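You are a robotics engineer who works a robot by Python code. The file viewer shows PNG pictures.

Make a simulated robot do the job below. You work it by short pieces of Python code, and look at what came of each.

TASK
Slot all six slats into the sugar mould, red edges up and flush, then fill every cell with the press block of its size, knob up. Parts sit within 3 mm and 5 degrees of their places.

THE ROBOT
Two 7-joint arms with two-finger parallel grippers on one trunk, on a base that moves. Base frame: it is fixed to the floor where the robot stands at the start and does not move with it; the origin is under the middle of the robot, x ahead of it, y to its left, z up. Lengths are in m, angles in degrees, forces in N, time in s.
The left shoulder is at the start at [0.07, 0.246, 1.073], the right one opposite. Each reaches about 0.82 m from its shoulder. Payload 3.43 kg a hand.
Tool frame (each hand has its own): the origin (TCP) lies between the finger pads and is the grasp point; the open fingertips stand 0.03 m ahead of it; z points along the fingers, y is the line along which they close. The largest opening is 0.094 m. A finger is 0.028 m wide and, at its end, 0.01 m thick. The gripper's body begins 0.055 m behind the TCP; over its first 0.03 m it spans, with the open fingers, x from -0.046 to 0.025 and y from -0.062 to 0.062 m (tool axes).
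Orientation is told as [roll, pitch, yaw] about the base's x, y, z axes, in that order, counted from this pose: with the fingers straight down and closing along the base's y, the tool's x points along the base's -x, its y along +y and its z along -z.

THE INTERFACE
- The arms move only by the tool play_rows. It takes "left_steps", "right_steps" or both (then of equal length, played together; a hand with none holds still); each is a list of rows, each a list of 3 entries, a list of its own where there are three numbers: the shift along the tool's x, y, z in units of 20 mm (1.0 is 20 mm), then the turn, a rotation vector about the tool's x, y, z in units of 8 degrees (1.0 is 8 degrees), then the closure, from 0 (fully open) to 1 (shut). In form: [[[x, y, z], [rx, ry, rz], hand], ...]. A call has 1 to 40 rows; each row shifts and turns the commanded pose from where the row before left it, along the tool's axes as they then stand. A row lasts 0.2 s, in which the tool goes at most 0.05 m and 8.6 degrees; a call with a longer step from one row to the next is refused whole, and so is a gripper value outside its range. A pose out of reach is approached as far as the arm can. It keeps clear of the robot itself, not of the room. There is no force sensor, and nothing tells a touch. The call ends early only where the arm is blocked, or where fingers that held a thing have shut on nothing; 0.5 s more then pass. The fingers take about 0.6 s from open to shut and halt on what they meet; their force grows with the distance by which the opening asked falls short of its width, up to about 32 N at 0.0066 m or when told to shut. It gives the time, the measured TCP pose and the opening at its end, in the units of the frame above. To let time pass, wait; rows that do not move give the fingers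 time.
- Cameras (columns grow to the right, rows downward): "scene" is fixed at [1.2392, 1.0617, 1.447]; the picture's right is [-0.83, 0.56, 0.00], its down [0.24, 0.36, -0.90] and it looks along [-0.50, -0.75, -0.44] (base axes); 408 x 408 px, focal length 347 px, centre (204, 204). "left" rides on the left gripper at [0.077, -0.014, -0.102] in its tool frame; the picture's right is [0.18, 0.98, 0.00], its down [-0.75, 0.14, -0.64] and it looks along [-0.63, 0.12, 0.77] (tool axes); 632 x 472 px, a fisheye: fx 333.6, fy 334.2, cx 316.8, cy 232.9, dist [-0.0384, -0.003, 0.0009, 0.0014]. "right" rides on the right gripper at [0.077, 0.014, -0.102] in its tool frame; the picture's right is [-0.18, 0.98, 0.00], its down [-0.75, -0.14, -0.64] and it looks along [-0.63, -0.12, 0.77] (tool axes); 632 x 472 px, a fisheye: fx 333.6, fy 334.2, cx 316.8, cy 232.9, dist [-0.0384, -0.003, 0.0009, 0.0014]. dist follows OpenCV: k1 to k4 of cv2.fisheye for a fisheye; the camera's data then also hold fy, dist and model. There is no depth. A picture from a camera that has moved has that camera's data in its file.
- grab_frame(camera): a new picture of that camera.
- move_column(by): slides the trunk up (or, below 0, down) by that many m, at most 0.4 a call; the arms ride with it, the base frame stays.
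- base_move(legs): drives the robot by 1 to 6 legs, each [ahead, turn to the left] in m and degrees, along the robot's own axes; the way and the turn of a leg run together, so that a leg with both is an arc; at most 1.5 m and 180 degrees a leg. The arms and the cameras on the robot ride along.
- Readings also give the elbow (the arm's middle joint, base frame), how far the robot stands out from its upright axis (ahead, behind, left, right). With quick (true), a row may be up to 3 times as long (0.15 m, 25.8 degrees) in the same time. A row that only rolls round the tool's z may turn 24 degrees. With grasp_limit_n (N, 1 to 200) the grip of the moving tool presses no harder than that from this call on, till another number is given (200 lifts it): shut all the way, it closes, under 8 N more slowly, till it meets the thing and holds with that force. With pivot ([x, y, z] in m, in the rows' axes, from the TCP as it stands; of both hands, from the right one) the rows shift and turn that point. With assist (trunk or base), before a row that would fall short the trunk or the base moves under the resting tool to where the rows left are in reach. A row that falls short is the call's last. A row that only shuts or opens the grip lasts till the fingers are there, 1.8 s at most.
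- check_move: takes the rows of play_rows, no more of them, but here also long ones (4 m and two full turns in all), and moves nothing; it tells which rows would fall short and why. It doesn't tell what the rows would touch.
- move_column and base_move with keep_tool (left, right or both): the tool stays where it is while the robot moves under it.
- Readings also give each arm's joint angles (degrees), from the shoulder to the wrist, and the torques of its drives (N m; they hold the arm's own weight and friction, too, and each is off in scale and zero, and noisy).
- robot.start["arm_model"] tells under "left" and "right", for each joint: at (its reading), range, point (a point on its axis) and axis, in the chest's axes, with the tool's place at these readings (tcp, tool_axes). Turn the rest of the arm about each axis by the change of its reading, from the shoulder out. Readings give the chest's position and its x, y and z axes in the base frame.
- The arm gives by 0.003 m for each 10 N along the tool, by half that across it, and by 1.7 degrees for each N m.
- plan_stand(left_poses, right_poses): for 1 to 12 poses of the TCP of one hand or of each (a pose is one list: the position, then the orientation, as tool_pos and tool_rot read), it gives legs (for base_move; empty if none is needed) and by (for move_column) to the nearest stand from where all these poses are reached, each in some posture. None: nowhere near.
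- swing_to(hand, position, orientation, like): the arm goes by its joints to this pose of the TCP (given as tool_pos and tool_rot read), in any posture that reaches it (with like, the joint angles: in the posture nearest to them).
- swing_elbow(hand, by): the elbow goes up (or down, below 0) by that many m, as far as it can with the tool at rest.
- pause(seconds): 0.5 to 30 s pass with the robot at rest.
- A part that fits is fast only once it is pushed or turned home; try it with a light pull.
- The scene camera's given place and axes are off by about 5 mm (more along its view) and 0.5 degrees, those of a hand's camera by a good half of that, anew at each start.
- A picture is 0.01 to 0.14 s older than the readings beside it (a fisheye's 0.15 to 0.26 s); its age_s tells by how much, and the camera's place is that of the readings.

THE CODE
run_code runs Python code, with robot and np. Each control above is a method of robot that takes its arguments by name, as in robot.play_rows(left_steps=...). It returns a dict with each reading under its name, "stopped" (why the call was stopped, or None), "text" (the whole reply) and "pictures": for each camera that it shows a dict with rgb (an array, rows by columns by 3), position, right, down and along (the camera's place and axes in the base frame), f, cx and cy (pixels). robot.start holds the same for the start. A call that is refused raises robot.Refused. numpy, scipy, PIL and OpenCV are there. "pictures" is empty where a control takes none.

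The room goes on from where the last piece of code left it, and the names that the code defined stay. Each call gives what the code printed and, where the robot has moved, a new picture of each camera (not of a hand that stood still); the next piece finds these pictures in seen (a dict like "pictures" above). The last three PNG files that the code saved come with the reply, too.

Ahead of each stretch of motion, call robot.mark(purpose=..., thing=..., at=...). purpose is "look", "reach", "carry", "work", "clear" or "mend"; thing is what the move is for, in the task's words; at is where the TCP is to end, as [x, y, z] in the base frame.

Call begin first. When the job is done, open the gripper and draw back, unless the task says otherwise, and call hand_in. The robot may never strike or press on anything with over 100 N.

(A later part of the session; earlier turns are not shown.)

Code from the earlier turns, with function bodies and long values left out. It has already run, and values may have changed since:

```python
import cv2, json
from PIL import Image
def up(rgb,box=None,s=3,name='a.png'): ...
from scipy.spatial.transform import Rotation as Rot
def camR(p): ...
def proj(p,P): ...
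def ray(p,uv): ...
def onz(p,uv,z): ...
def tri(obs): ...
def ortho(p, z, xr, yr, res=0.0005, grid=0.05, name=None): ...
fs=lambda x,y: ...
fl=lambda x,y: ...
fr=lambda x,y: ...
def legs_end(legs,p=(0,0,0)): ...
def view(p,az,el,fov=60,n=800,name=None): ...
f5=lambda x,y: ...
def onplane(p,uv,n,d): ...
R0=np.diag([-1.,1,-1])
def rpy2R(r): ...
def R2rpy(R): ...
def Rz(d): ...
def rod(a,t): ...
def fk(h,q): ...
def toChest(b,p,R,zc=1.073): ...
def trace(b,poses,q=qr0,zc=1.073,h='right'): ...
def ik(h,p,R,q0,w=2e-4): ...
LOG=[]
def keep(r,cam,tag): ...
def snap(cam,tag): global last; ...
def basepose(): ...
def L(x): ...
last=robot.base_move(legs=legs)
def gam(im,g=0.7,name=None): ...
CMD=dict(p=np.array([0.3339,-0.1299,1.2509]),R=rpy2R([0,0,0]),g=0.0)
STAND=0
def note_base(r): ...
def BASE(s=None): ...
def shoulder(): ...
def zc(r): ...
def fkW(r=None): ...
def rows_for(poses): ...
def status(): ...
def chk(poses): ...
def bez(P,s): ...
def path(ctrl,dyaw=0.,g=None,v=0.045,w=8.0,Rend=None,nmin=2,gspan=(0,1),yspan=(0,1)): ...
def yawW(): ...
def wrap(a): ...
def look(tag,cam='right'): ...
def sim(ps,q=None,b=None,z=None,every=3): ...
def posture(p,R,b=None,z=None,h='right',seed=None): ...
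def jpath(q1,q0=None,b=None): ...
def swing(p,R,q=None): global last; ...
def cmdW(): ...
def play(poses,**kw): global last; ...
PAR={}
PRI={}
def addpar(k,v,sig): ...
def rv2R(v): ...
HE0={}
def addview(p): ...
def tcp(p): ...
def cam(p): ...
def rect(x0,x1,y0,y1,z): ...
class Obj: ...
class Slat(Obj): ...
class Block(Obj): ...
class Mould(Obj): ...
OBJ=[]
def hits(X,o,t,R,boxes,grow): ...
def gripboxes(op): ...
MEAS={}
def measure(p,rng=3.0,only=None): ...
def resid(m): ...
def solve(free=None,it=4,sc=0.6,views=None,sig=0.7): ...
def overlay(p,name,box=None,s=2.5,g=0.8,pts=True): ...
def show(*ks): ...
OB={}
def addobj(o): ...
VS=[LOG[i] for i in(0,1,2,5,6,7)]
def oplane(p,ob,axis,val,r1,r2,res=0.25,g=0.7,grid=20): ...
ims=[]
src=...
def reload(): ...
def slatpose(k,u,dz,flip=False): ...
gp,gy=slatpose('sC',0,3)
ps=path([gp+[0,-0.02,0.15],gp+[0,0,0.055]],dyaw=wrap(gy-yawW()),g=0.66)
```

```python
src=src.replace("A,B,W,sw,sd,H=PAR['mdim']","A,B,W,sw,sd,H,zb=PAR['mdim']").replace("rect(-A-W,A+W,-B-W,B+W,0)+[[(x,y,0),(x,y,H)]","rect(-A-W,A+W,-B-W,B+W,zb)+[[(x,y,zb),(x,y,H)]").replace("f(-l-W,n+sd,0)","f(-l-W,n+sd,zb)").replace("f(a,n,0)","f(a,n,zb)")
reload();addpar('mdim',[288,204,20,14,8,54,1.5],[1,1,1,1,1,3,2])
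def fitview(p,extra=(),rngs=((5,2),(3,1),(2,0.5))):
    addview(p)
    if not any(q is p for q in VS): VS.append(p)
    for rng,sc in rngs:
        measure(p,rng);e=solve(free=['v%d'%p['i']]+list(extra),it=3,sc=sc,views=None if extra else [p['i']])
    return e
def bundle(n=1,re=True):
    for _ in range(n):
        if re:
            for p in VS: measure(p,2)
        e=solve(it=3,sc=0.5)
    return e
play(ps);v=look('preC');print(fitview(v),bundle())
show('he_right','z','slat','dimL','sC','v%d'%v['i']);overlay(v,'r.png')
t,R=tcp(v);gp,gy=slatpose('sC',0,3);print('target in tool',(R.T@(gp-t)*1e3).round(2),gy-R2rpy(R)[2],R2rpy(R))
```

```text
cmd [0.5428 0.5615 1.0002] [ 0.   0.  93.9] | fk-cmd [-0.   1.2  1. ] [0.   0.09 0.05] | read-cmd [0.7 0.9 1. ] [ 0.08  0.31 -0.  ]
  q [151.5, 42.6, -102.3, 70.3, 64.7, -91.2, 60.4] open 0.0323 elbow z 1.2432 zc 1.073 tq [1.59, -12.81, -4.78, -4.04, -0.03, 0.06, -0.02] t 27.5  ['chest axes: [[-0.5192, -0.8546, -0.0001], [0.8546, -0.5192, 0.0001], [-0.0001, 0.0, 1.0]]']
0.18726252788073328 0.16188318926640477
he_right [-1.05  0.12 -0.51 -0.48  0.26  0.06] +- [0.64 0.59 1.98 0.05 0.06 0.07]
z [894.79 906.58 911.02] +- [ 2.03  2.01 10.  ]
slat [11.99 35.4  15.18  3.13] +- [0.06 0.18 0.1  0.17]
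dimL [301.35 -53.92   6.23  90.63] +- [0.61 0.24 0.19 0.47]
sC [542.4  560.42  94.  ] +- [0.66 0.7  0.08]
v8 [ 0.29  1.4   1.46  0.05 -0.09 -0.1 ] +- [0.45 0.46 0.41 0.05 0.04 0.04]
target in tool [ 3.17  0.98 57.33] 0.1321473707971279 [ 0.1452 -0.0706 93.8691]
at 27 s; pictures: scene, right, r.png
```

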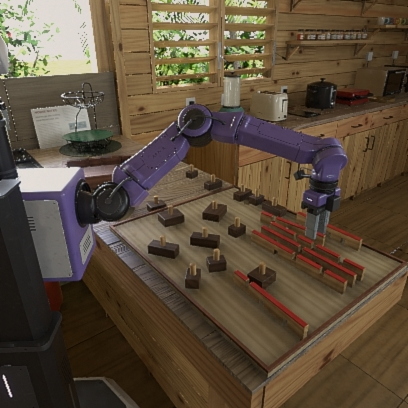

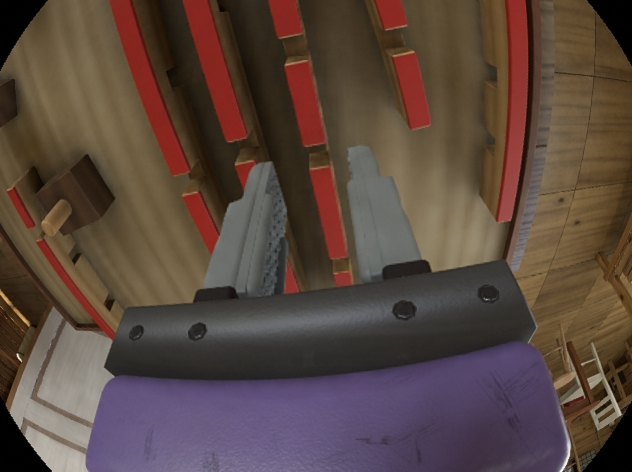

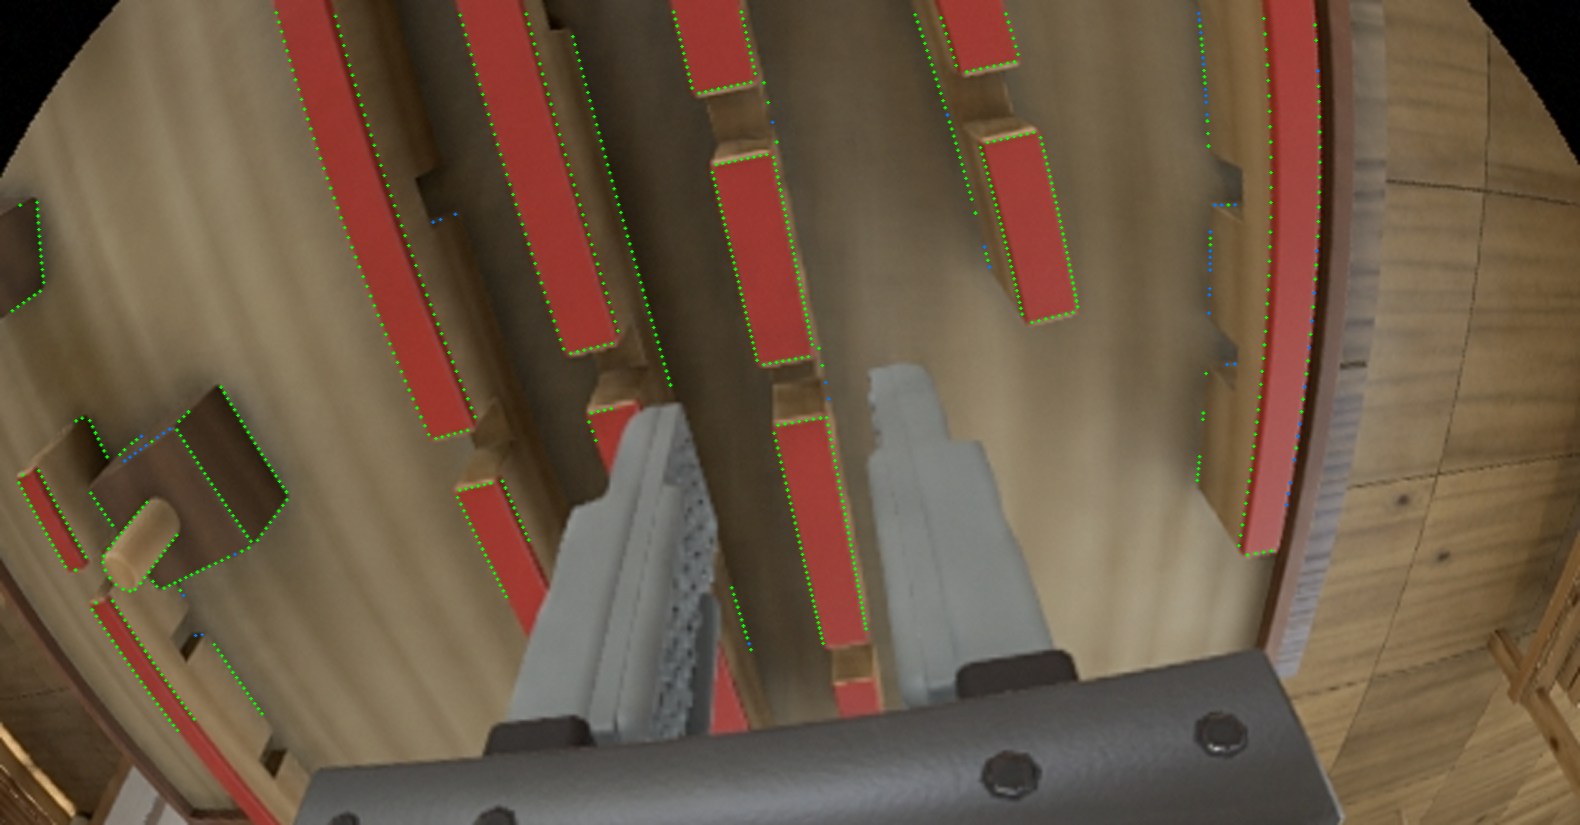

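```python
a=v['rgb'].astype(np.float32).mean(2)[0:140,120:460];b=seen['right']['rgb'].astype(np.float32).mean(2)[0:140,120:460]
print(cv2.phaseCorrelate(a,b),np.abs(a-b).mean(),v['position'],seen['right']['position'],v['tp']+v['tR']@HE0['right'][0],v['age_s'])
src=src.replace("along=R[:,2]);return q","along=R[:,2])\n    k=PAR['in_'+p['cam']];q['f']=p['f']*(1+k[0]/100);q['cx']=p['cx']+k[1];q['cy']=p['cy']+k[2]\n    if 'fy' in p: q['fy']=p['fy']*(1+k[0]/100);q['dist']=p['dist']+np.array([k[3]/100,0,0,0])\n    return q").replace("['he_'+m['p']['cam'],","['he_'+m['p']['cam'],'in_'+m['p']['cam'],")
reload()
for c in('scene','left','right'): addpar('in_'+c,[0,0,0,0],[0.5,1.5,1.5,0.5])
print(bundle(2));show('he_right','in_right','he_left','in_left','he_scene','in_scene','z','slat','dimL','dimS','mdim','m','sC',*['v%d'%p['i'] for p in VS[1:]])
t,R=tcp(v);gp,gy=slatpose('sC',0,4);print('target in tool',(R.T@(gp-t)*1e3).round(2),gy-R2rpy(R)[2],R2rpy(R))
class ToolF:
    def pose(s,p): t,R=tcp(p);return t,R@R0.T
Image.fromarray(np.vstack([oplane(p,ToolF(),0,-14,(-70,70),(-40,40),0.12,grid=10) for p in(LOG[7],v)])).save('m.png')
```

```text
((-0.0040333991421448445, -0.0028978460390476357), 0.9782347350944708) 1.1167576 [0.534  0.4846 1.102 ] [0.534  0.4846 1.102 ] [0.5346 0.4838 1.103 ] 0.219
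0.15878500796996592
he_right [-0.55  0.21 -0.68 -0.48  0.19  0.05] +- [0.86 0.61 2.02 0.11 0.11 0.1 ]
in_right [ 0.23  0.22  0.21 -0.12] +- [0.17 0.69 0.59 0.1 ]
he_left [-1.71  0.38  2.29 -0.08  0.1   0.06] +- [1.21 1.04 2.06 0.14 0.13 0.11]
in_left [ 0.19  0.79 -0.54 -0.06] +- [0.22 0.8  0.62 0.15]
he_scene [ 2.89  6.06  5.24 -0.06 -0.12  0.02] +- [2.42 2.94 2.74 0.18 0.15 0.17]
in_scene [-0.31 -0.1   0.47  0.  ] +- [0.32 1.15 1.29 0.5 ]
z [895.01 906.5  910.99] +- [ 2.06  2.03 10.  ]
slat [11.99 35.34 15.18  3.13] +- [0.06 0.18 0.1  0.17]
dimL [301.34 -53.89   6.27  90.58] +- [0.65 0.24 0.19 0.47]
dimS [217.22 -60.04  11.32  59.88] +- [0.48 0.21 0.34 0.26]
mdim [287.46 203.89  19.98  13.67   7.92  54.11   2.04] +- [0.61 0.67 0.2  0.44 0.38 0.51 0.68]
m [ 817.52 -370.29  163.88] +- [0.88 0.89 0.11]
sC [542.52 560.23  93.96] +- [0.67 0.76 0.09]
v1 [ 0.42  0.29 -1.1   0.04  0.01 -0.02] +- [0.95 0.94 0.91 0.06 0.06 0.06]
v2 [-0.25 -0.66  0.64  0.03 -0.04 -0.06] +- [0.93 0.95 0.76 0.06 0.06 0.06]
v5 [ 0.17 -0.14 -0.76 -0.06 -0.04  0.01] +- [0.95 0.95 0.67 0.06 0.06 0.05]
v6 [-0.1   0.28  0.79  0.02  0.03  0.02] +- [0.97 0.97 0.92 0.07 0.06 0.06]
v7 [-0.45 -1.44 -1.25 -0.11  0.03  0.15] +- [0.43 0.45 0.42 0.05 0.05 0.04]
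v8 [ 0.37  1.49  1.32  0.06 -0.09 -0.11] +- [0.45 0.47 0.42 0.05 0.05 0.04]
target in tool [ 3.45  0.96 56.34] 0.10423175342997126 [ 0.1434 -0.0736 93.8553]
at 27 s; pictures: m.png
```

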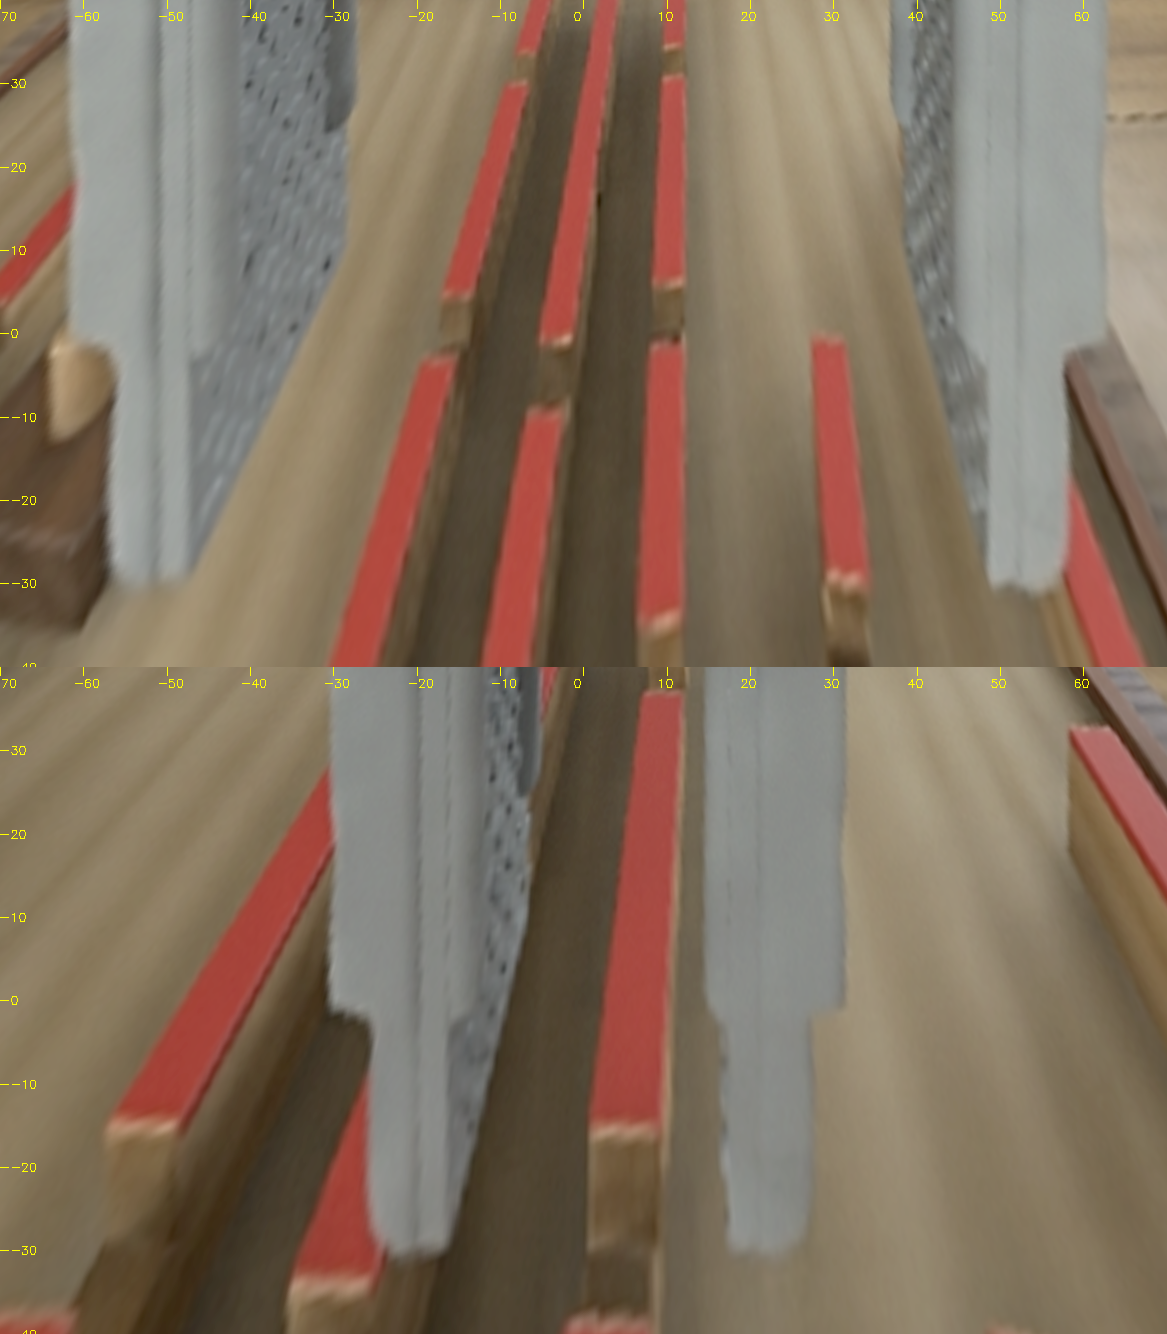

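```python
FOFF=np.array([0,0.0005,0])
def corr(v,p,R):
    """command that brings the true TCP to p,R, given where picture v shows it to be"""
    t,Rt=tcp(v);pc,Rc=v['cmd'];return pc+(p-t),R@Rt.T@Rc
def grip(ps,g):
    p,R=(ps[-1][:2] if ps else cmdW());return ps+[(p,R,g)]
gp,gy=slatpose('sC',0,5);gR=rpy2R([0,0,gy])
p1,R1=corr(v,gp-gR@FOFF,gR)
play(grip(path([p1],Rend=R1,v=0.025),1.0))
v=look('gripC')
OB['sC'].i1=v['i']
addpar('hC',[0,0.5,-5-PAR['slat'][1],0,0,0],[3,2,2,0.1,1,1]);addobj(Slat('C','hC','hand',v['i']))
print(fitview(v,['hC']));show('hC','v%d'%v['i']);overlay(v,'r.png')
print(OB['hC'].pose(v),OB['sC'].pose())
```

```text
cmd [0.5425 0.5581 0.9449] [-0.14  0.07 94.01] | fk-cmd [-1.7 -0.7  3.5] [-0.09  0.17  0.05] | read-cmd [-0.5 -0.2  3.6] [ 0.06  0.15 -0.01]
  q [148.4, 45.2, -97.4, 73.7, 63.5, -83.1, 56.3] open 0.0113 elbow z 1.2306 zc 1.073 tq [3.11, -10.78, -3.62, -2.18, -0.04, -0.15, 0.0] t 29.3  ['chest axes: [[-0.5193, -0.8546, 0.0001], [0.8546, -0.5193, -0.0006], [0.0006, -0.0003, 1.0]]']
0.17512275962441445
hC [ -0.14   0.52 -40.65   0.05   0.66   0.03] +- [0.54 0.16 0.79 0.09 0.78 0.15]
v9 [ 1.3   1.69 -1.35  0.09 -0.03 -0.21] +- [0.04 0.05 0.06 0.04 0.03 0.02]
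(array([0.5423, 0.5592, 0.9065]), array([[-0.0685, -0.9976, -0.0017],
       [ 0.9976, -0.0685,  0.0102],
       [-0.0103, -0.001 ,  0.9999]])) (array([0.5425, 0.5602, 0.9065]), array([[-0.0691, -0.9976,  0.    ],
       [ 0.9976, -0.0691,  0.    ],
       [ 0.    ,  0.    ,  1.    ]]))
at 29 s; pictures: scene, right, r.png
```

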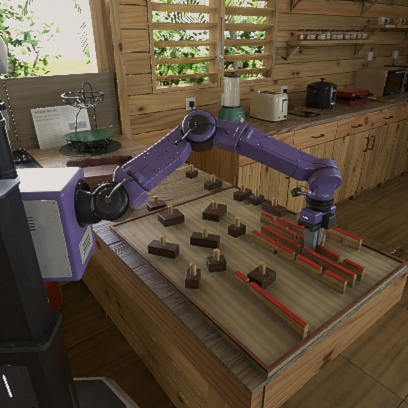

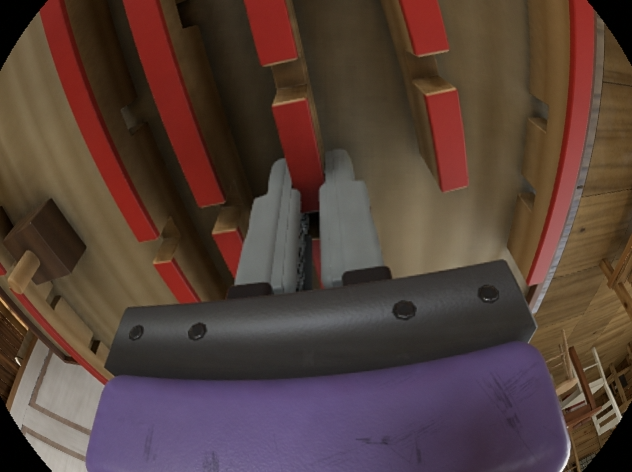

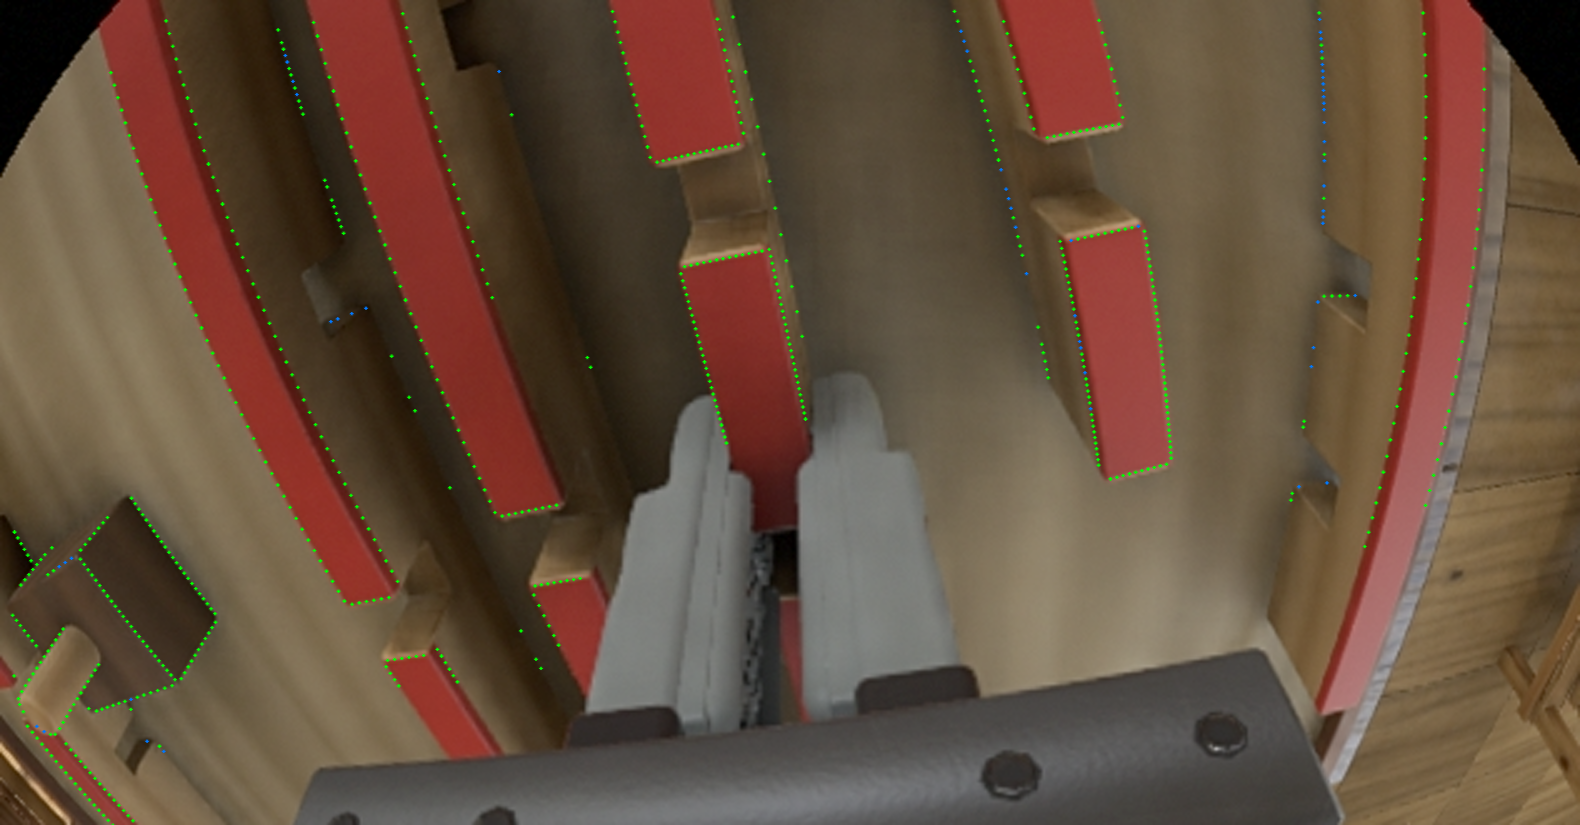

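```python
for i in (5,6,7,8): PRI['v%d'%i]=(np.zeros(6),np.array([3]*3+[0.3]*3))
def hold(ps,n=1): return ps+[ps[-1]]*n
def turn(legs):
    global last,STAND
    b0=BASE();p,R=cmdW();pl=Rz(b0[2]).T@(p-[b0[0],b0[1],0]);Rl=Rz(b0[2]).T@R
    last=robot.base_move(legs=[[float(a),float(t)] for a,t in legs]);STAND+=1;note_base(last);b=BASE()
    CMD.update(p=Rz(b[2])@pl+[b[0],b[1],0],R=Rz(b[2])@Rl);print('base',b);status()
def mouldpose(x,y,z):
    t,R=OB['m'].pose();return t+R@np.array([x,y,PAR['mdim'][5]+z])/1e3
robot.mark(purpose='carry',thing='first slat, to the middle long slots of the mould',at=mouldpose(0,12,5).tolist())
p,R=cmdW()
play(path([p+[0,0,0.07],p+[-0.003,-0.02,0.085]],v=0.035))
turn([[0,270-BASE()[2]]])
v=look('carryC')
a=v['rgb'].astype(np.float32);b=LOG[9]['rgb'].astype(np.float32)
red=lambda a:np.clip((a[...,0]/(a[...,1]+5)-1.6),0,1)
Image.fromarray((np.dstack([red(a),red(b),red(b)])*255).astype(np.uint8)[:300,200:420]).resize((880,1200)).save('m.png')
tp=mouldpose(0,12,150)
ps=path([(0.52,-0.05,1.08),(0.74,-0.2,1.10)],dyaw=wrap(155-yawW()));chk(ps+[(tp,rpy2R([0,0,164]),1),(mouldpose(0,12,5),rpy2R([0,0,164]),1)]);sim(ps);
```

```text
cmd [0.5395 0.5381 1.0299] [-0.14  0.07 94.01] | fk-cmd [ 0.5 -0.3  0. ] [-0.09  0.16 -0.06] | read-cmd [ 0.8  0.1 -0.8] [ 0.07  0.05 -0.01]
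  q [151.3, 38.0, -101.2, 71.3, 64.5, -94.6, 64.5] open 0.0113 elbow z 1.2607 zc 1.073 tq [3.25, -13.34, -5.0, -4.6, 0.01, -0.07, 0.05] t 30.9  ['chest axes: [[-0.5193, -0.8546, 0.0], [0.8546, -0.5193, 0.0004], [-0.0004, 0.0002, 1.0]]']
base [  1.2361   0.202  269.9742]
cmd [0.4673 0.1264 1.0299] [ -0.14   0.07 125.27] | fk-cmd [0.6 0.5 1.2] [-0.1   0.18 -0.06] | read-cmd [1.3 2.6 0.2] [-0.16  0.18 -0.17]
  q [151.4, 37.9, -101.3, 71.3, 64.4, -94.6, 64.5] open 0.0113 elbow z 1.2595 zc 1.073 tq [2.89, -13.02, -4.9, -4.33, -0.01, 0.04, 0.03] t 33.2  []
14 rows: every row is in reach
0 [0.473 0.109 1.035] [150.  36. -99.  72.  64. -95.  65.] 0.0000 elbow z 1.26
3 [0.527 0.003 1.062] [145.  21. -90.  81.  65. -96.  68.] 0.0000 elbow z 1.29
6 [ 0.606 -0.091  1.082] [142.   5. -81.  89.  67. -98.  72.] 0.0000 elbow z 1.30
9 [ 0.701 -0.172  1.096] [ 143.  -10.  -72.   94.   70. -101.   78.] 0.0000 elbow z 1.30
11 [ 0.74 -0.2   1.1 ] [ 145.  -15.  -67.   94.   70. -102.   81.] 0.0000 elbow z 1.30
at 33 s; pictures: scene, right, left, m.png
```

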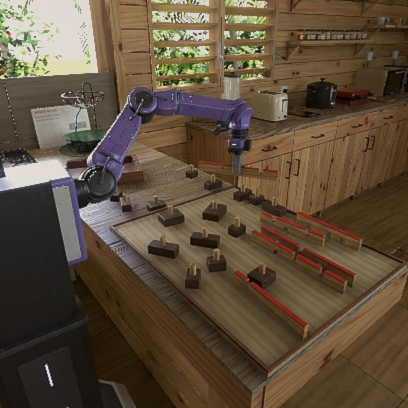

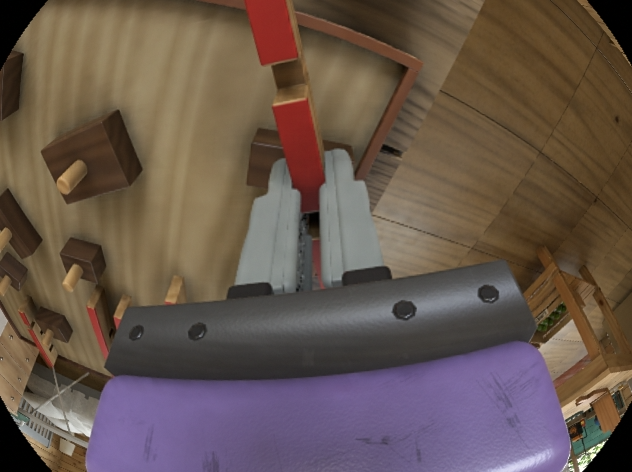

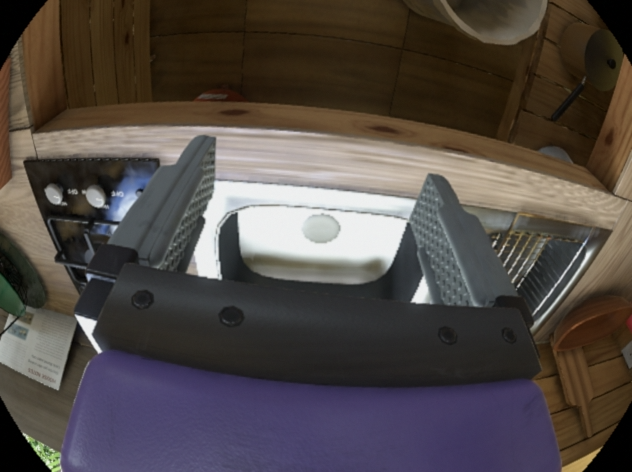

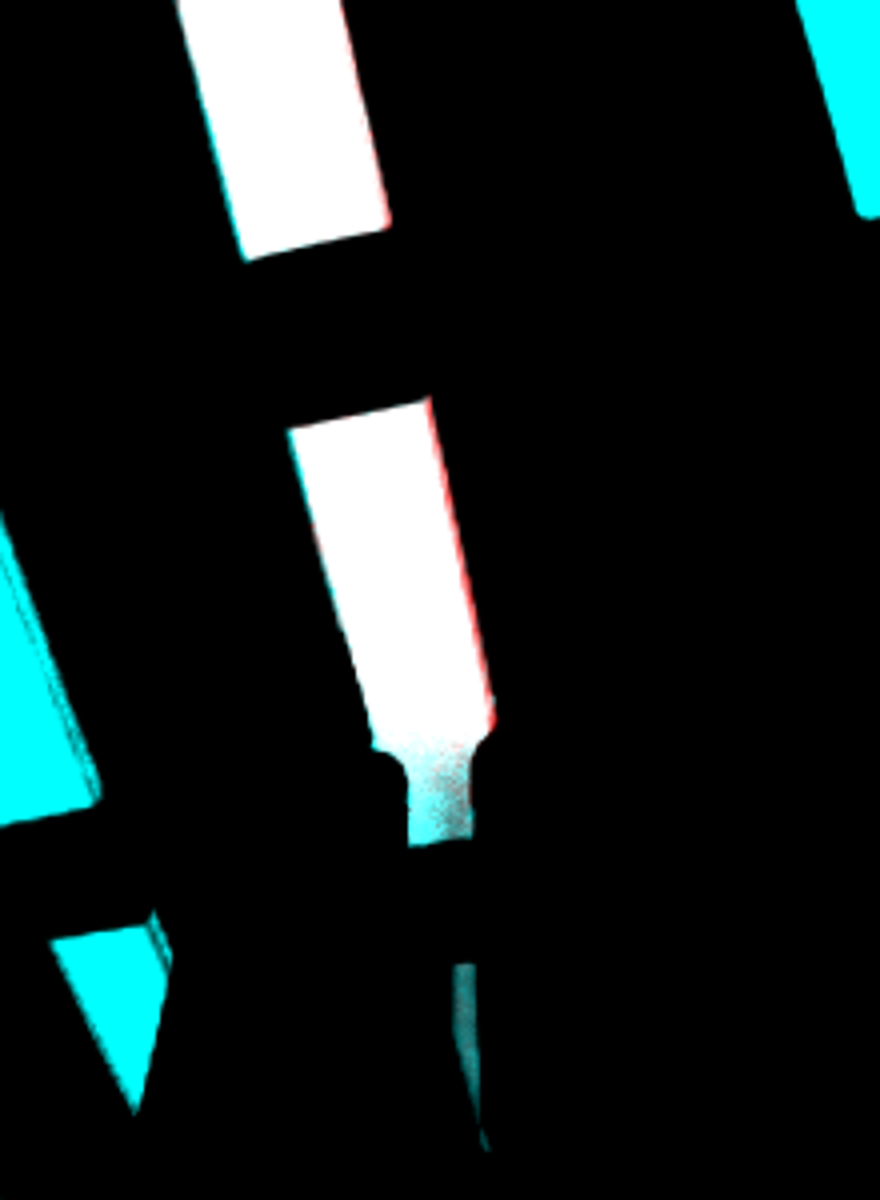

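```python
fitview(v,rngs=((8,3),(5,2),(3,1),(2,0.5)));PRI['v%d'%v['i']]=(np.zeros(6),np.array([3]*3+[0.3]*3));show('v%d'%v['i'])
tp=mouldpose(0,12,120);tR=rpy2R([0,0,PAR['m'][2]])
ps=hold(path([(0.55,-0.12,1.07),(0.72,-0.33,1.09),tp],dyaw=wrap(PAR['m'][2]-yawW()),Rend=tR),2)
r=chk(ps);assert 'every row' in r['text']
play(ps);v=look('overM')
last=robot.pause(seconds=0.5);note_base(last);status();v2=look('overM2')
a=v['rgb'].astype(np.float32).mean(2)[0:200,20:230];b=v2['rgb'].astype(np.float32).mean(2)[0:200,20:230];print(cv2.phaseCorrelate(a,b))
for x in(v,v2): print(fitview(x));show('v%d'%x['i']);print(tcp(x)[0],R2rpy(tcp(x)[1]))
overlay(v2,'r.png')
```

```text
v10 [-0.76  1.54 -1.13  0.1   0.03 -0.06] +- [0.14 0.17 0.26 0.04 0.05 0.03]
18 rows: every row is in reach
cmd [ 0.8142 -0.3818  1.0691] [  0.     0.   163.88] | fk-cmd [-0.9  1.  -0.2] [-0.1  -0.15 -0.01] | read-cmd [-1.3  2.2 -0.7] [ 0.01 -0.32 -0.08]
  q [129.7, -6.9, -52.0, 58.8, 75.3, -107.5, 103.0] open 0.0113 elbow z 1.2451 zc 1.073 tq [22.08, -1.88, -4.91, -4.27, 0.07, -0.09, 0.11] t 36.9  ['chest axes: [[-0.0011, -1.0, -0.0001], [1.0, -0.0011, 0.0002], [-0.0002, -0.0001, 1.0]]']
cmd [ 0.8142 -0.3818  1.0691] [  0.     0.   163.88] | fk-cmd [-0.7  0.9 -0.2] [-0.16 -0.23 -0.12] | read-cmd [-1.1  1.9 -0.9] [ 0.01 -0.32 -0.08]
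  q [129.7, -6.9, -52.0, 58.8, 75.4, -107.5, 103.1] open 0.0113 elbow z 1.2451 zc 1.073 tq [22.41, -1.89, -5.31, -4.19, 0.02, 0.04, 0.01] t 37.4  []
((-0.2076503669142511, 0.8891447679181113), 1.009002102745904)
0.36721453657428094
v11 [-3.21  3.58 -1.66  0.24  0.12 -0.37] +- [0.15 0.08 0.12 0.02 0.05 0.02]
[ 0.8103 -0.3772  1.0672] [ -0.1624  -0.0802 163.396 ]
0.34314460370400646
v12 [-1.68  2.36 -1.59  0.09  0.05 -0.18] +- [0.15 0.08 0.12 0.02 0.05 0.02]
[ 0.8119 -0.3786  1.0672] [ -0.0486   0.0442 163.6074]
at 37 s; pictures: scene, right, r.png
```

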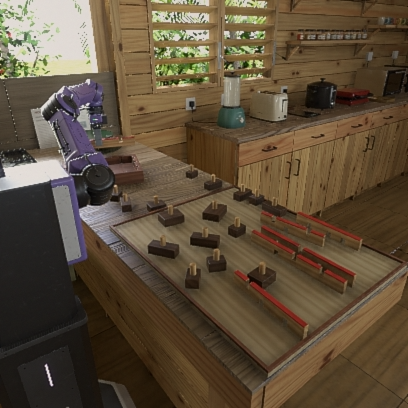

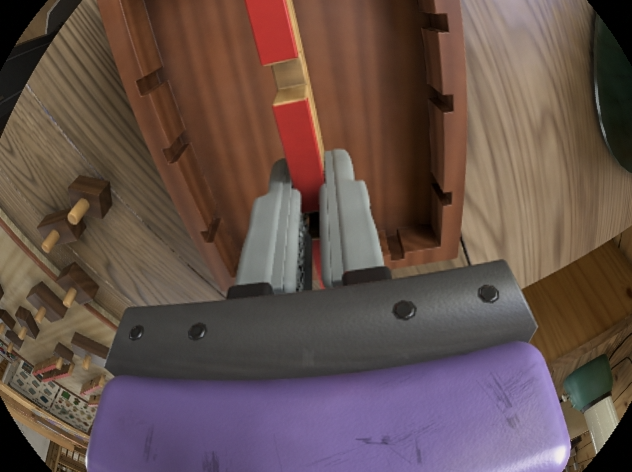

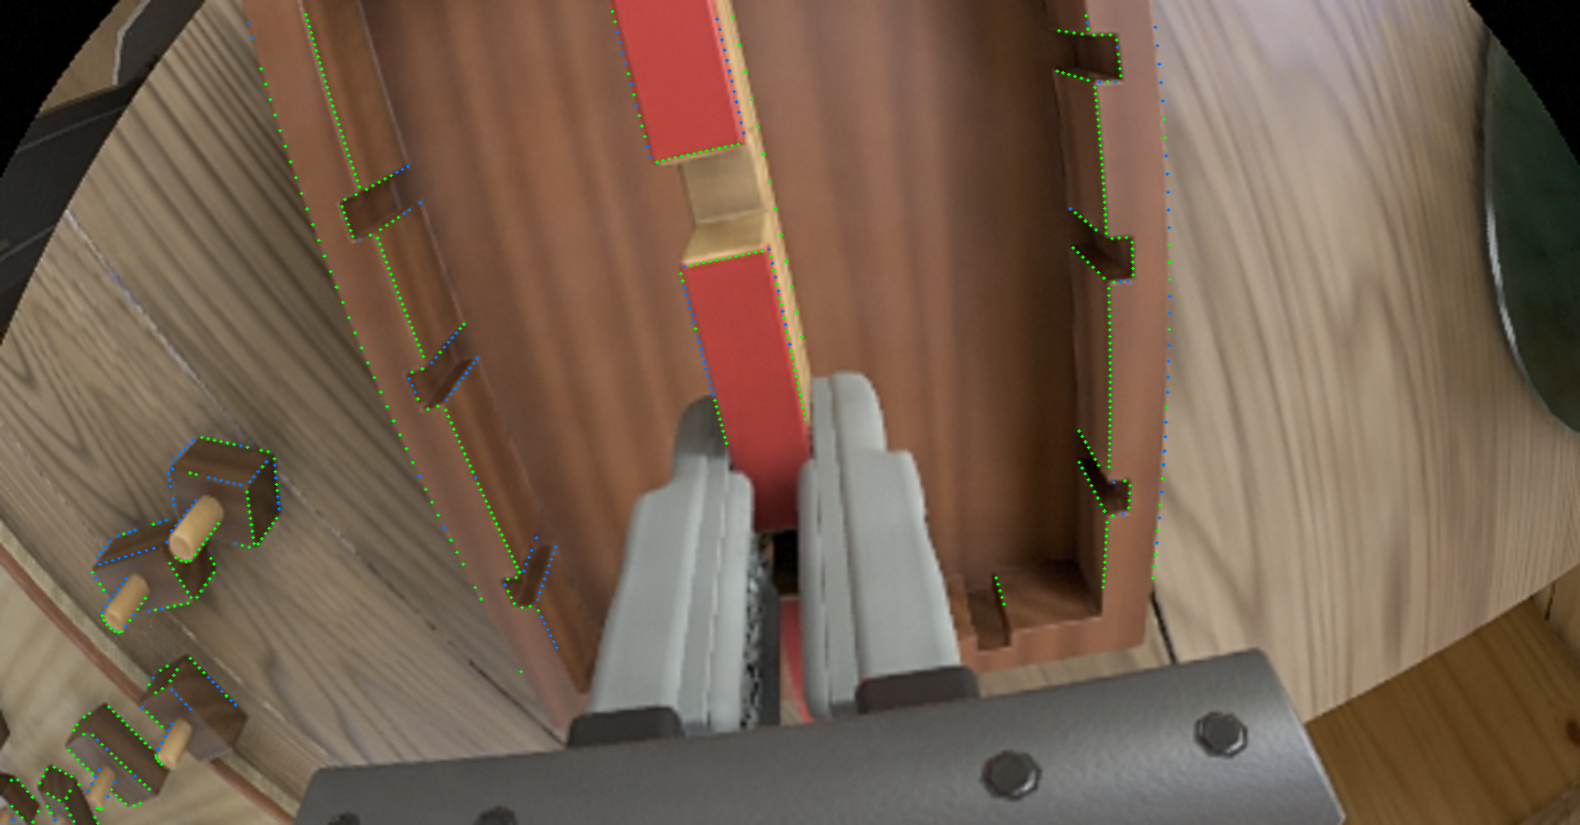

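```python
PRI['v11']=(np.zeros(6),np.array([3]*3+[0.3]*3))
def inhand(ob,v):
    t,R=tcp(v);Rf=R@R0.T;to,Ro=ob.pose(v);e=Rot.from_matrix(Rf.T@Ro).as_euler('zyx',degrees=True);return np.r_[Rf.T@(to-t)*1e3,e[::-1]]
def rel(ob,v):
    """pose of a thing in the mould's frame: mm (z: its underside over the rim), roll, pitch, yaw"""
    t,R=OB['m'].pose();to,Ro=ob.pose(v);e=Rot.from_matrix(R.T@Ro).as_euler('xyz',degrees=True);return np.r_[R.T@(to-t)*1e3-[0,0,PAR['mdim'][5]],e]
OB['hC'].i1=10;addpar('hC2',PAR['hC'],[3,2,2,0.3,1,1]);addobj(Slat('C','hC2','hand',10))
print(bundle(2));h=inhand(OB['sC'],LOG[9]);print(h)
for k in('hC','hC2'): PRI[k]=(np.array([h[0],0.5,h[2],0,h[4],0]),np.array([1,1,0.3,0.3,0.15,0.5]))
print(bundle(2));show('he_right','in_right','z','slat','dimL','dimS','mdim','m','hC','hC2',*['v%d'%p['i'] for p in VS[1:]])
print(rel(OB['hC2'],v2));overlay(v2,'r.png')
```

```text
0.16461351730485324
[  1.3514  -0.9138 -40.6136   0.0812  -0.0018   0.0261]
0.1653297862815337
he_right [-0.89 -0.47 -0.15 -0.42 -0.05  0.12] +- [0.56 0.47 0.43 0.09 0.09 0.08]
in_right [ 0.26  0.05  0.73 -0.22] +- [0.13 0.54 0.47 0.08]
z [895.21 907.05 911.01] +- [ 0.57  0.57 10.  ]
slat [11.98 35.39 15.03  3.21] +- [0.05 0.13 0.06 0.11]
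dimL [301.62 -54.09   6.05  90.19] +- [0.58 0.2  0.18 0.29]
dimS [217.39 -60.01  11.5   60.05] +- [0.43 0.19 0.27 0.18]
mdim [287.87 204.59  19.83  13.57   8.1   54.85   2.44] +- [0.62 0.38 0.11 0.11 0.1  0.29 0.59]
m [ 818.56 -371.49  163.93] +- [0.64 0.62 0.07]
hC [  1.09  -0.14 -40.59   0.18   0.01   0.04] +- [0.5  0.47 0.27 0.17 0.15 0.12]
hC2 [  1.09  -0.13 -40.63  -0.04   0.01  -0.  ] +- [0.5  0.46 0.27 0.12 0.14 0.09]
v1 [ 0.37 -0.29 -0.58  0.01 -0.   -0.01] +- [1.   0.99 1.   0.07 0.07 0.07]
v2 [-0.65 -0.37  0.77  0.01 -0.   -0.01] +- [0.89 0.88 0.75 0.06 0.06 0.06]
v5 [ 0.81  0.11 -0.03 -0.07 -0.13  0.13] +- [0.87 1.07 0.77 0.1  0.09 0.07]
v6 [ 1.98 -0.24  1.69  0.06  0.07  0.1 ] +- [1.41 1.5  1.8  0.17 0.16 0.11]
v7 [-1.15 -3.12 -0.17 -0.34  0.06  0.37] +- [0.59 0.7  0.52 0.11 0.08 0.06]
v8 [-0.8  -0.32  2.25 -0.02 -0.1   0.06] +- [0.56 0.57 0.45 0.09 0.06 0.05]
v9 [ 0.19 -0.02 -0.42  0.02 -0.01 -0.04] +- [0.55 0.55 0.44 0.05 0.04 0.05]
v10 [-0.53 -0.08 -0.67  0.06  0.02  0.02] +- [0.55 0.62 0.66 0.08 0.11 0.07]
v11 [-1.55  1.6   0.1   0.13  0.12 -0.19] +- [0.61 0.56 0.47 0.05 0.1  0.05]
v12 [-0.06  0.3   0.15 -0.03 -0.01  0.03] +- [0.55 0.55 0.45 0.05 0.05 0.05]
[ 3.2625 10.0617 78.215   0.0063  0.1505 -0.1137]
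at 37 s; pictures: r.png
```

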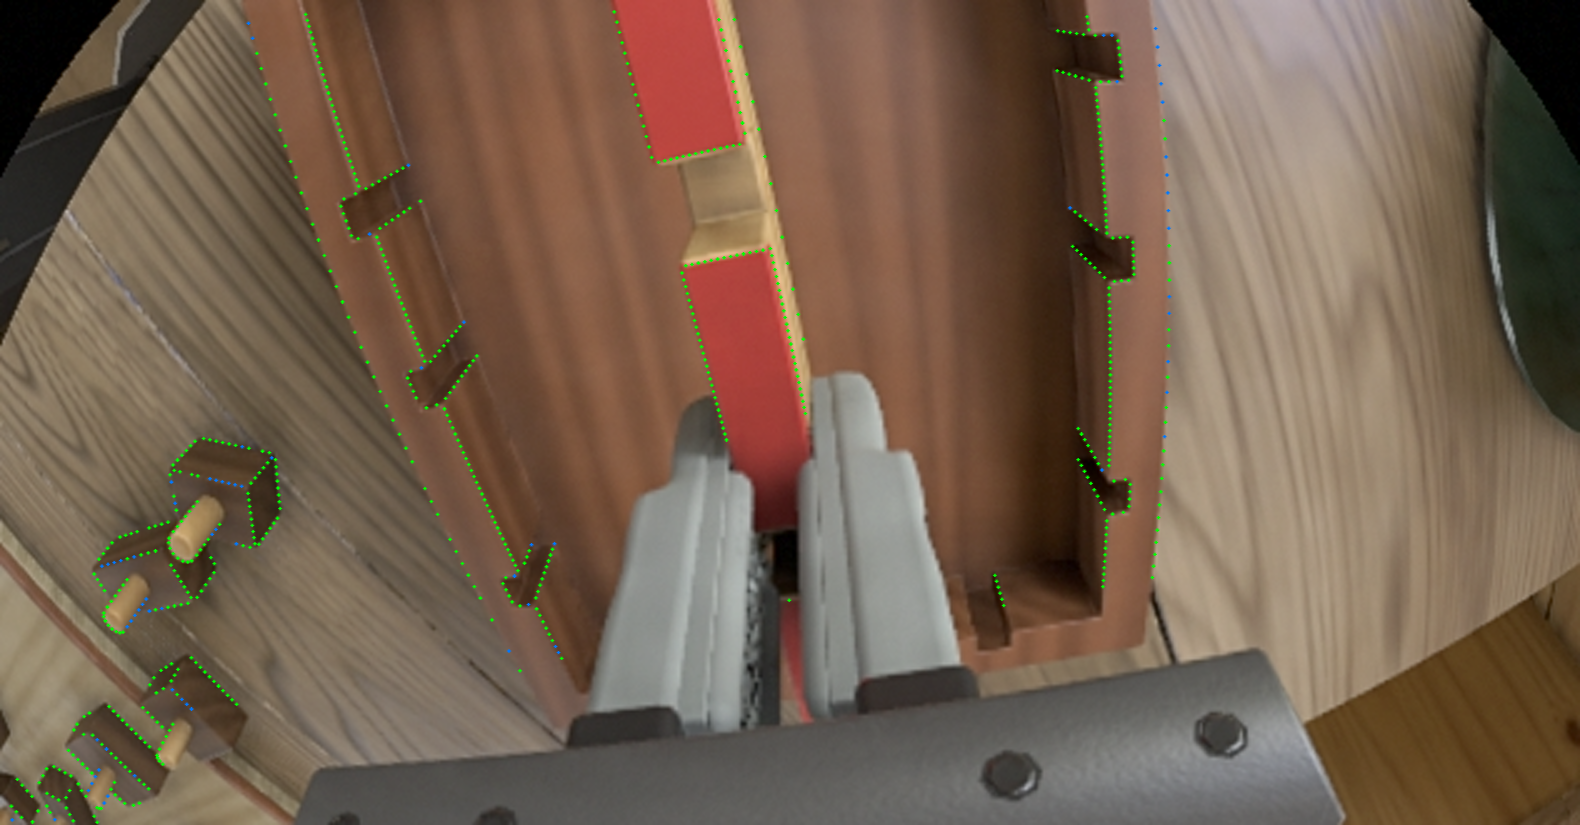

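```python
PRI['dimL']=(np.array([302,-54,6,90.]),np.array([1,.1,.1,.1]));PRI['dimS']=(np.array([218,-60,12,60.]),np.array([1,.1,.05,.1]))
bundle(1,False)
def settle(tag):
    global last
    last=robot.pause(seconds=0.5);note_base(last);return look(tag)
def aim(ob,v,x,y,z,yaw):
    """command that puts the held thing at this place in the mould's frame"""
    tm,Rm=OB['m'].pose();pt=mouldpose(x,y,z);Rt=Rm@Rz(yaw);to,Ro=ob.pose(v);t,R=tcp(v)
    D=Rt@Ro.T;return corr(v,pt+D@(t-to),D@R)
p1,R1=aim(OB['hC2'],v2,0,12,4,0)
play(path([p1+[0,0,0.03],p1],Rend=R1,v=0.03,yspan=(0,0.7)))
v=settle('hoverC');print(fitview(v),rel(OB['hC2'],v));bundle(1,False);print(rel(OB['hC2'],v));show('v%d'%v['i'],'m','hC2','mdim');overlay(v,'r.png')
```

```text
cmd [ 0.8169 -0.3846  0.9951] [  0.    -0.15 163.99] | fk-cmd [0.9 1.9 3. ] [-0.18  0.22 -0.13] | read-cmd [0.6 3.1 1.5] [-0.02  0.27 -0.09]
  q [124.4, -10.9, -52.9, 66.8, 76.1, -96.4, 94.5] open 0.0113 elbow z 1.2223 zc 1.073 tq [22.6, -2.1, -6.25, -3.57, 0.01, 0.09, -0.01] t 38.8  ['chest axes: [[-0.0011, -1.0, -0.0003], [1.0, -0.0011, 0.0001], [-0.0001, -0.0003, 1.0]]']
0.19064713632534794 [-0.5279 10.2884  5.5076  0.1424 -0.3376 -0.0567]
[-0.5623 10.2737  5.5669  0.1373 -0.3215 -0.0521]
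v13 [-0.12  0.06 -0.59 -0.02  0.03  0.02] +- [0.41 0.4  0.35 0.04 0.05 0.04]
m [ 818.59 -371.5   163.92] +- [0.55 0.52 0.06]
hC2 [  1.09  -0.16 -40.63  -0.05   0.01   0.  ] +- [0.48 0.44 0.27 0.11 0.14 0.08]
mdim [288.   204.46  19.78  13.58   8.07  55.06   2.5 ] +- [0.59 0.25 0.09 0.08 0.07 0.25 0.58]
at 39 s; pictures: scene, right, r.png
```

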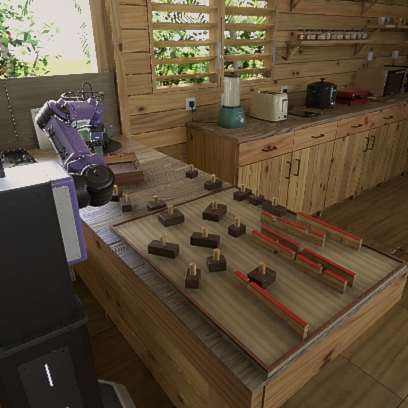

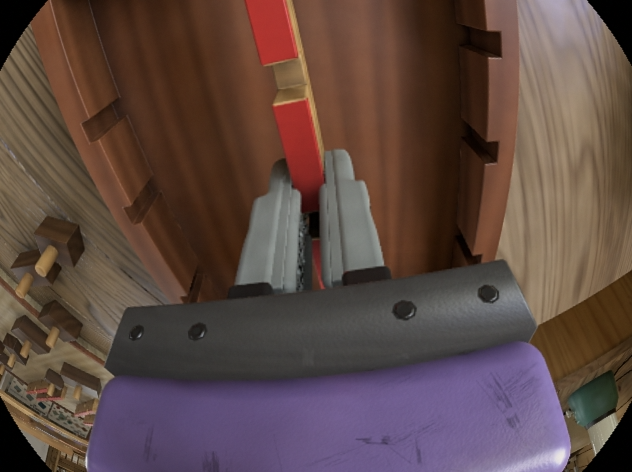

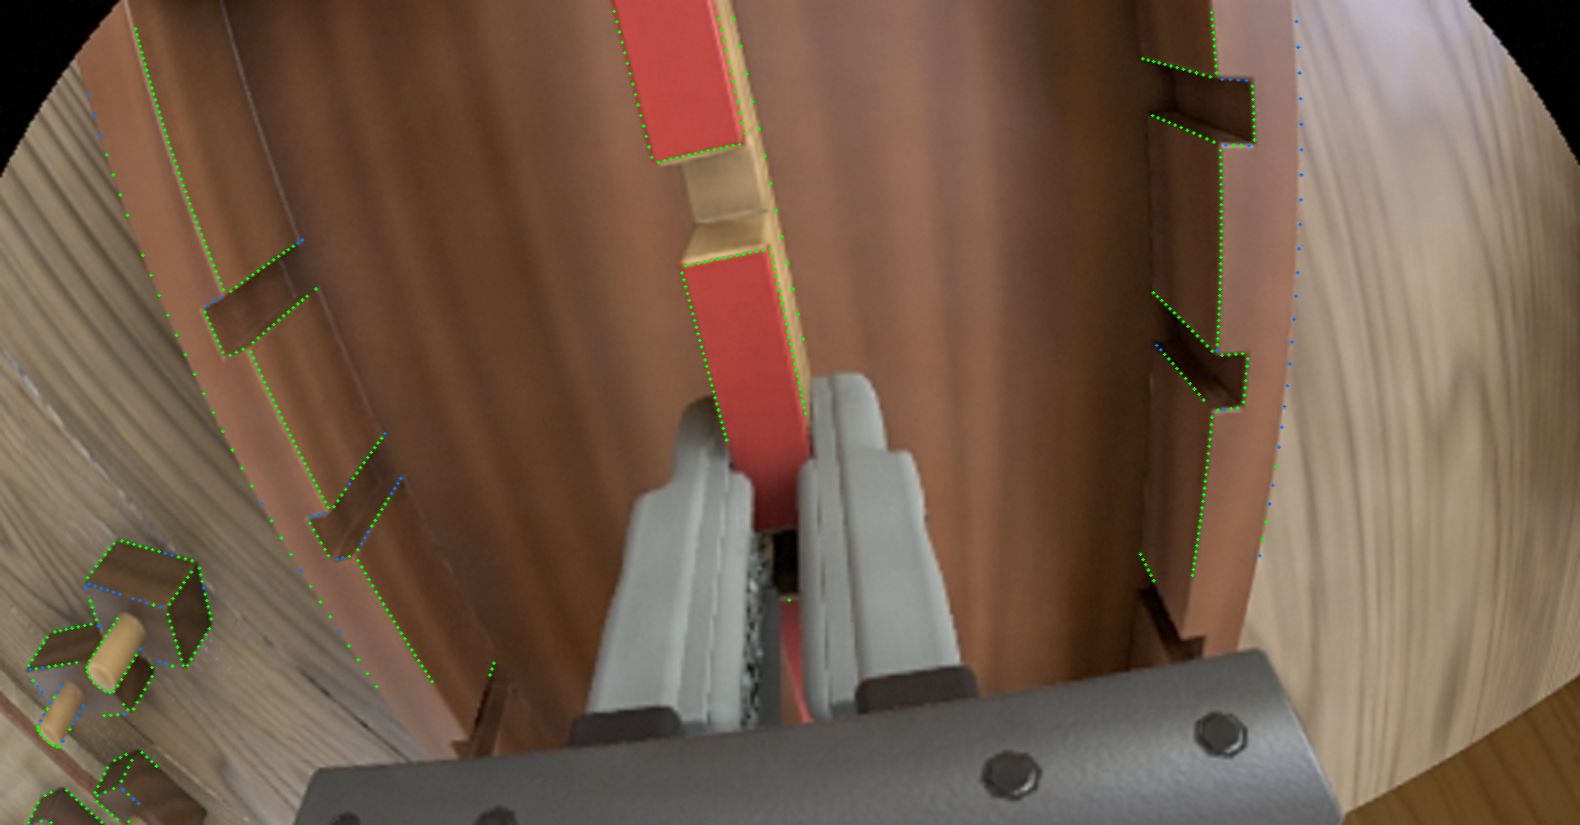

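```python
p1,R1=aim(OB['hC2'],v,0,12,2,0)
play(path([p1],Rend=R1,nmin=1))
v=settle('hoverC2');print(fitview(v),rel(OB['hC2'],v));show('v%d'%v['i'])
```

```text
cmd [ 0.8156 -0.3861  0.9915] [ -0.13   0.18 164.04] | fk-cmd [1.2 2.  1.2] [ 0.03 -0.13 -0.13] | read-cmd [1.1 2.3 0.8] [ 0.03 -0.14 -0.24]
  q [123.8, -10.0, -52.4, 65.9, 76.2, -96.6, 94.7] open 0.0113 elbow z 1.2182 zc 1.073 tq [22.71, -1.79, -5.87, -4.2, -0.09, 0.08, 0.07] t 40.0  ['chest axes: [[-0.0011, -1.0, -0.0002], [1.0, -0.0011, 0.0002], [-0.0002, -0.0002, 1.0]]']
0.20671494144979194 [-0.2925 12.6992  1.0229 -0.1852  0.1138 -0.0308]
v14 [ 0.11  0.56 -0.35 -0.07  0.01  0.02] +- [0.08 0.07 0.08 0.02 0.05 0.02]
at 41 s; pictures: scene, right
```

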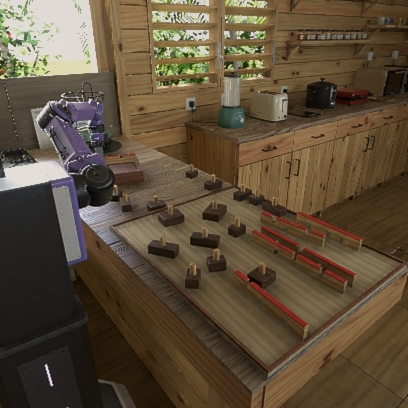

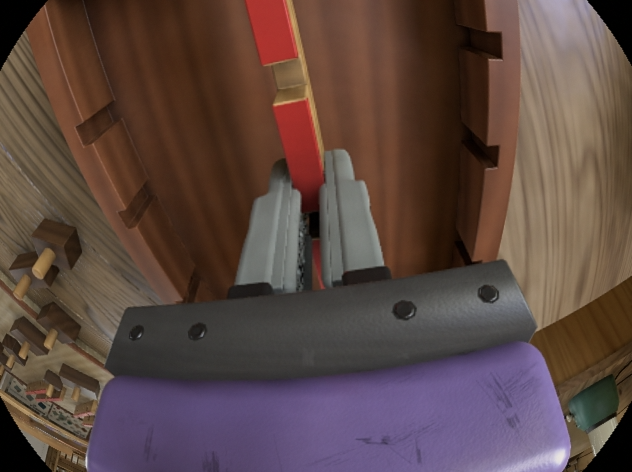

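```python
p1,R1=aim(OB['hC2'],v,0,12.2,-5,0)
p,R=cmdW()
play([(np.r_[p1[:2],p[2]-0.001],R1,1),(p1,R1,1)])
v=settle('inC');print(fitview(v),rel(OB['hC2'],v));show('v%d'%v['i'])
```

```text
cmd [ 0.8156 -0.3855  0.9855] [  0.05   0.06 164.07] | fk-cmd [0.4 1.9 2.3] [-0.21  0.12 -0.06] | read-cmd [0.7 1.8 1.3] [-0.13  0.1  -0.07]
  q [123.6, -10.5, -52.5, 67.0, 76.0, -95.0, 93.4] open 0.0113 elbow z 1.2164 zc 1.073 tq [22.97, -2.0, -6.2, -3.59, 0.1, 0.18, 0.08] t 41.4  ['chest axes: [[-0.0011, -1.0, -0.0003], [1.0, -0.0011, 0.0], [0.0, -0.0003, 1.0]]']
0.1965406995095267 [ 0.4727 12.1826 -4.6458  0.2779 -0.0279  0.029 ]
v15 [ 0.03  0.84 -0.01 -0.06  0.    0.07] +- [0.08 0.07 0.07 0.02 0.05 0.01]
at 42 s; pictures: scene, right
```

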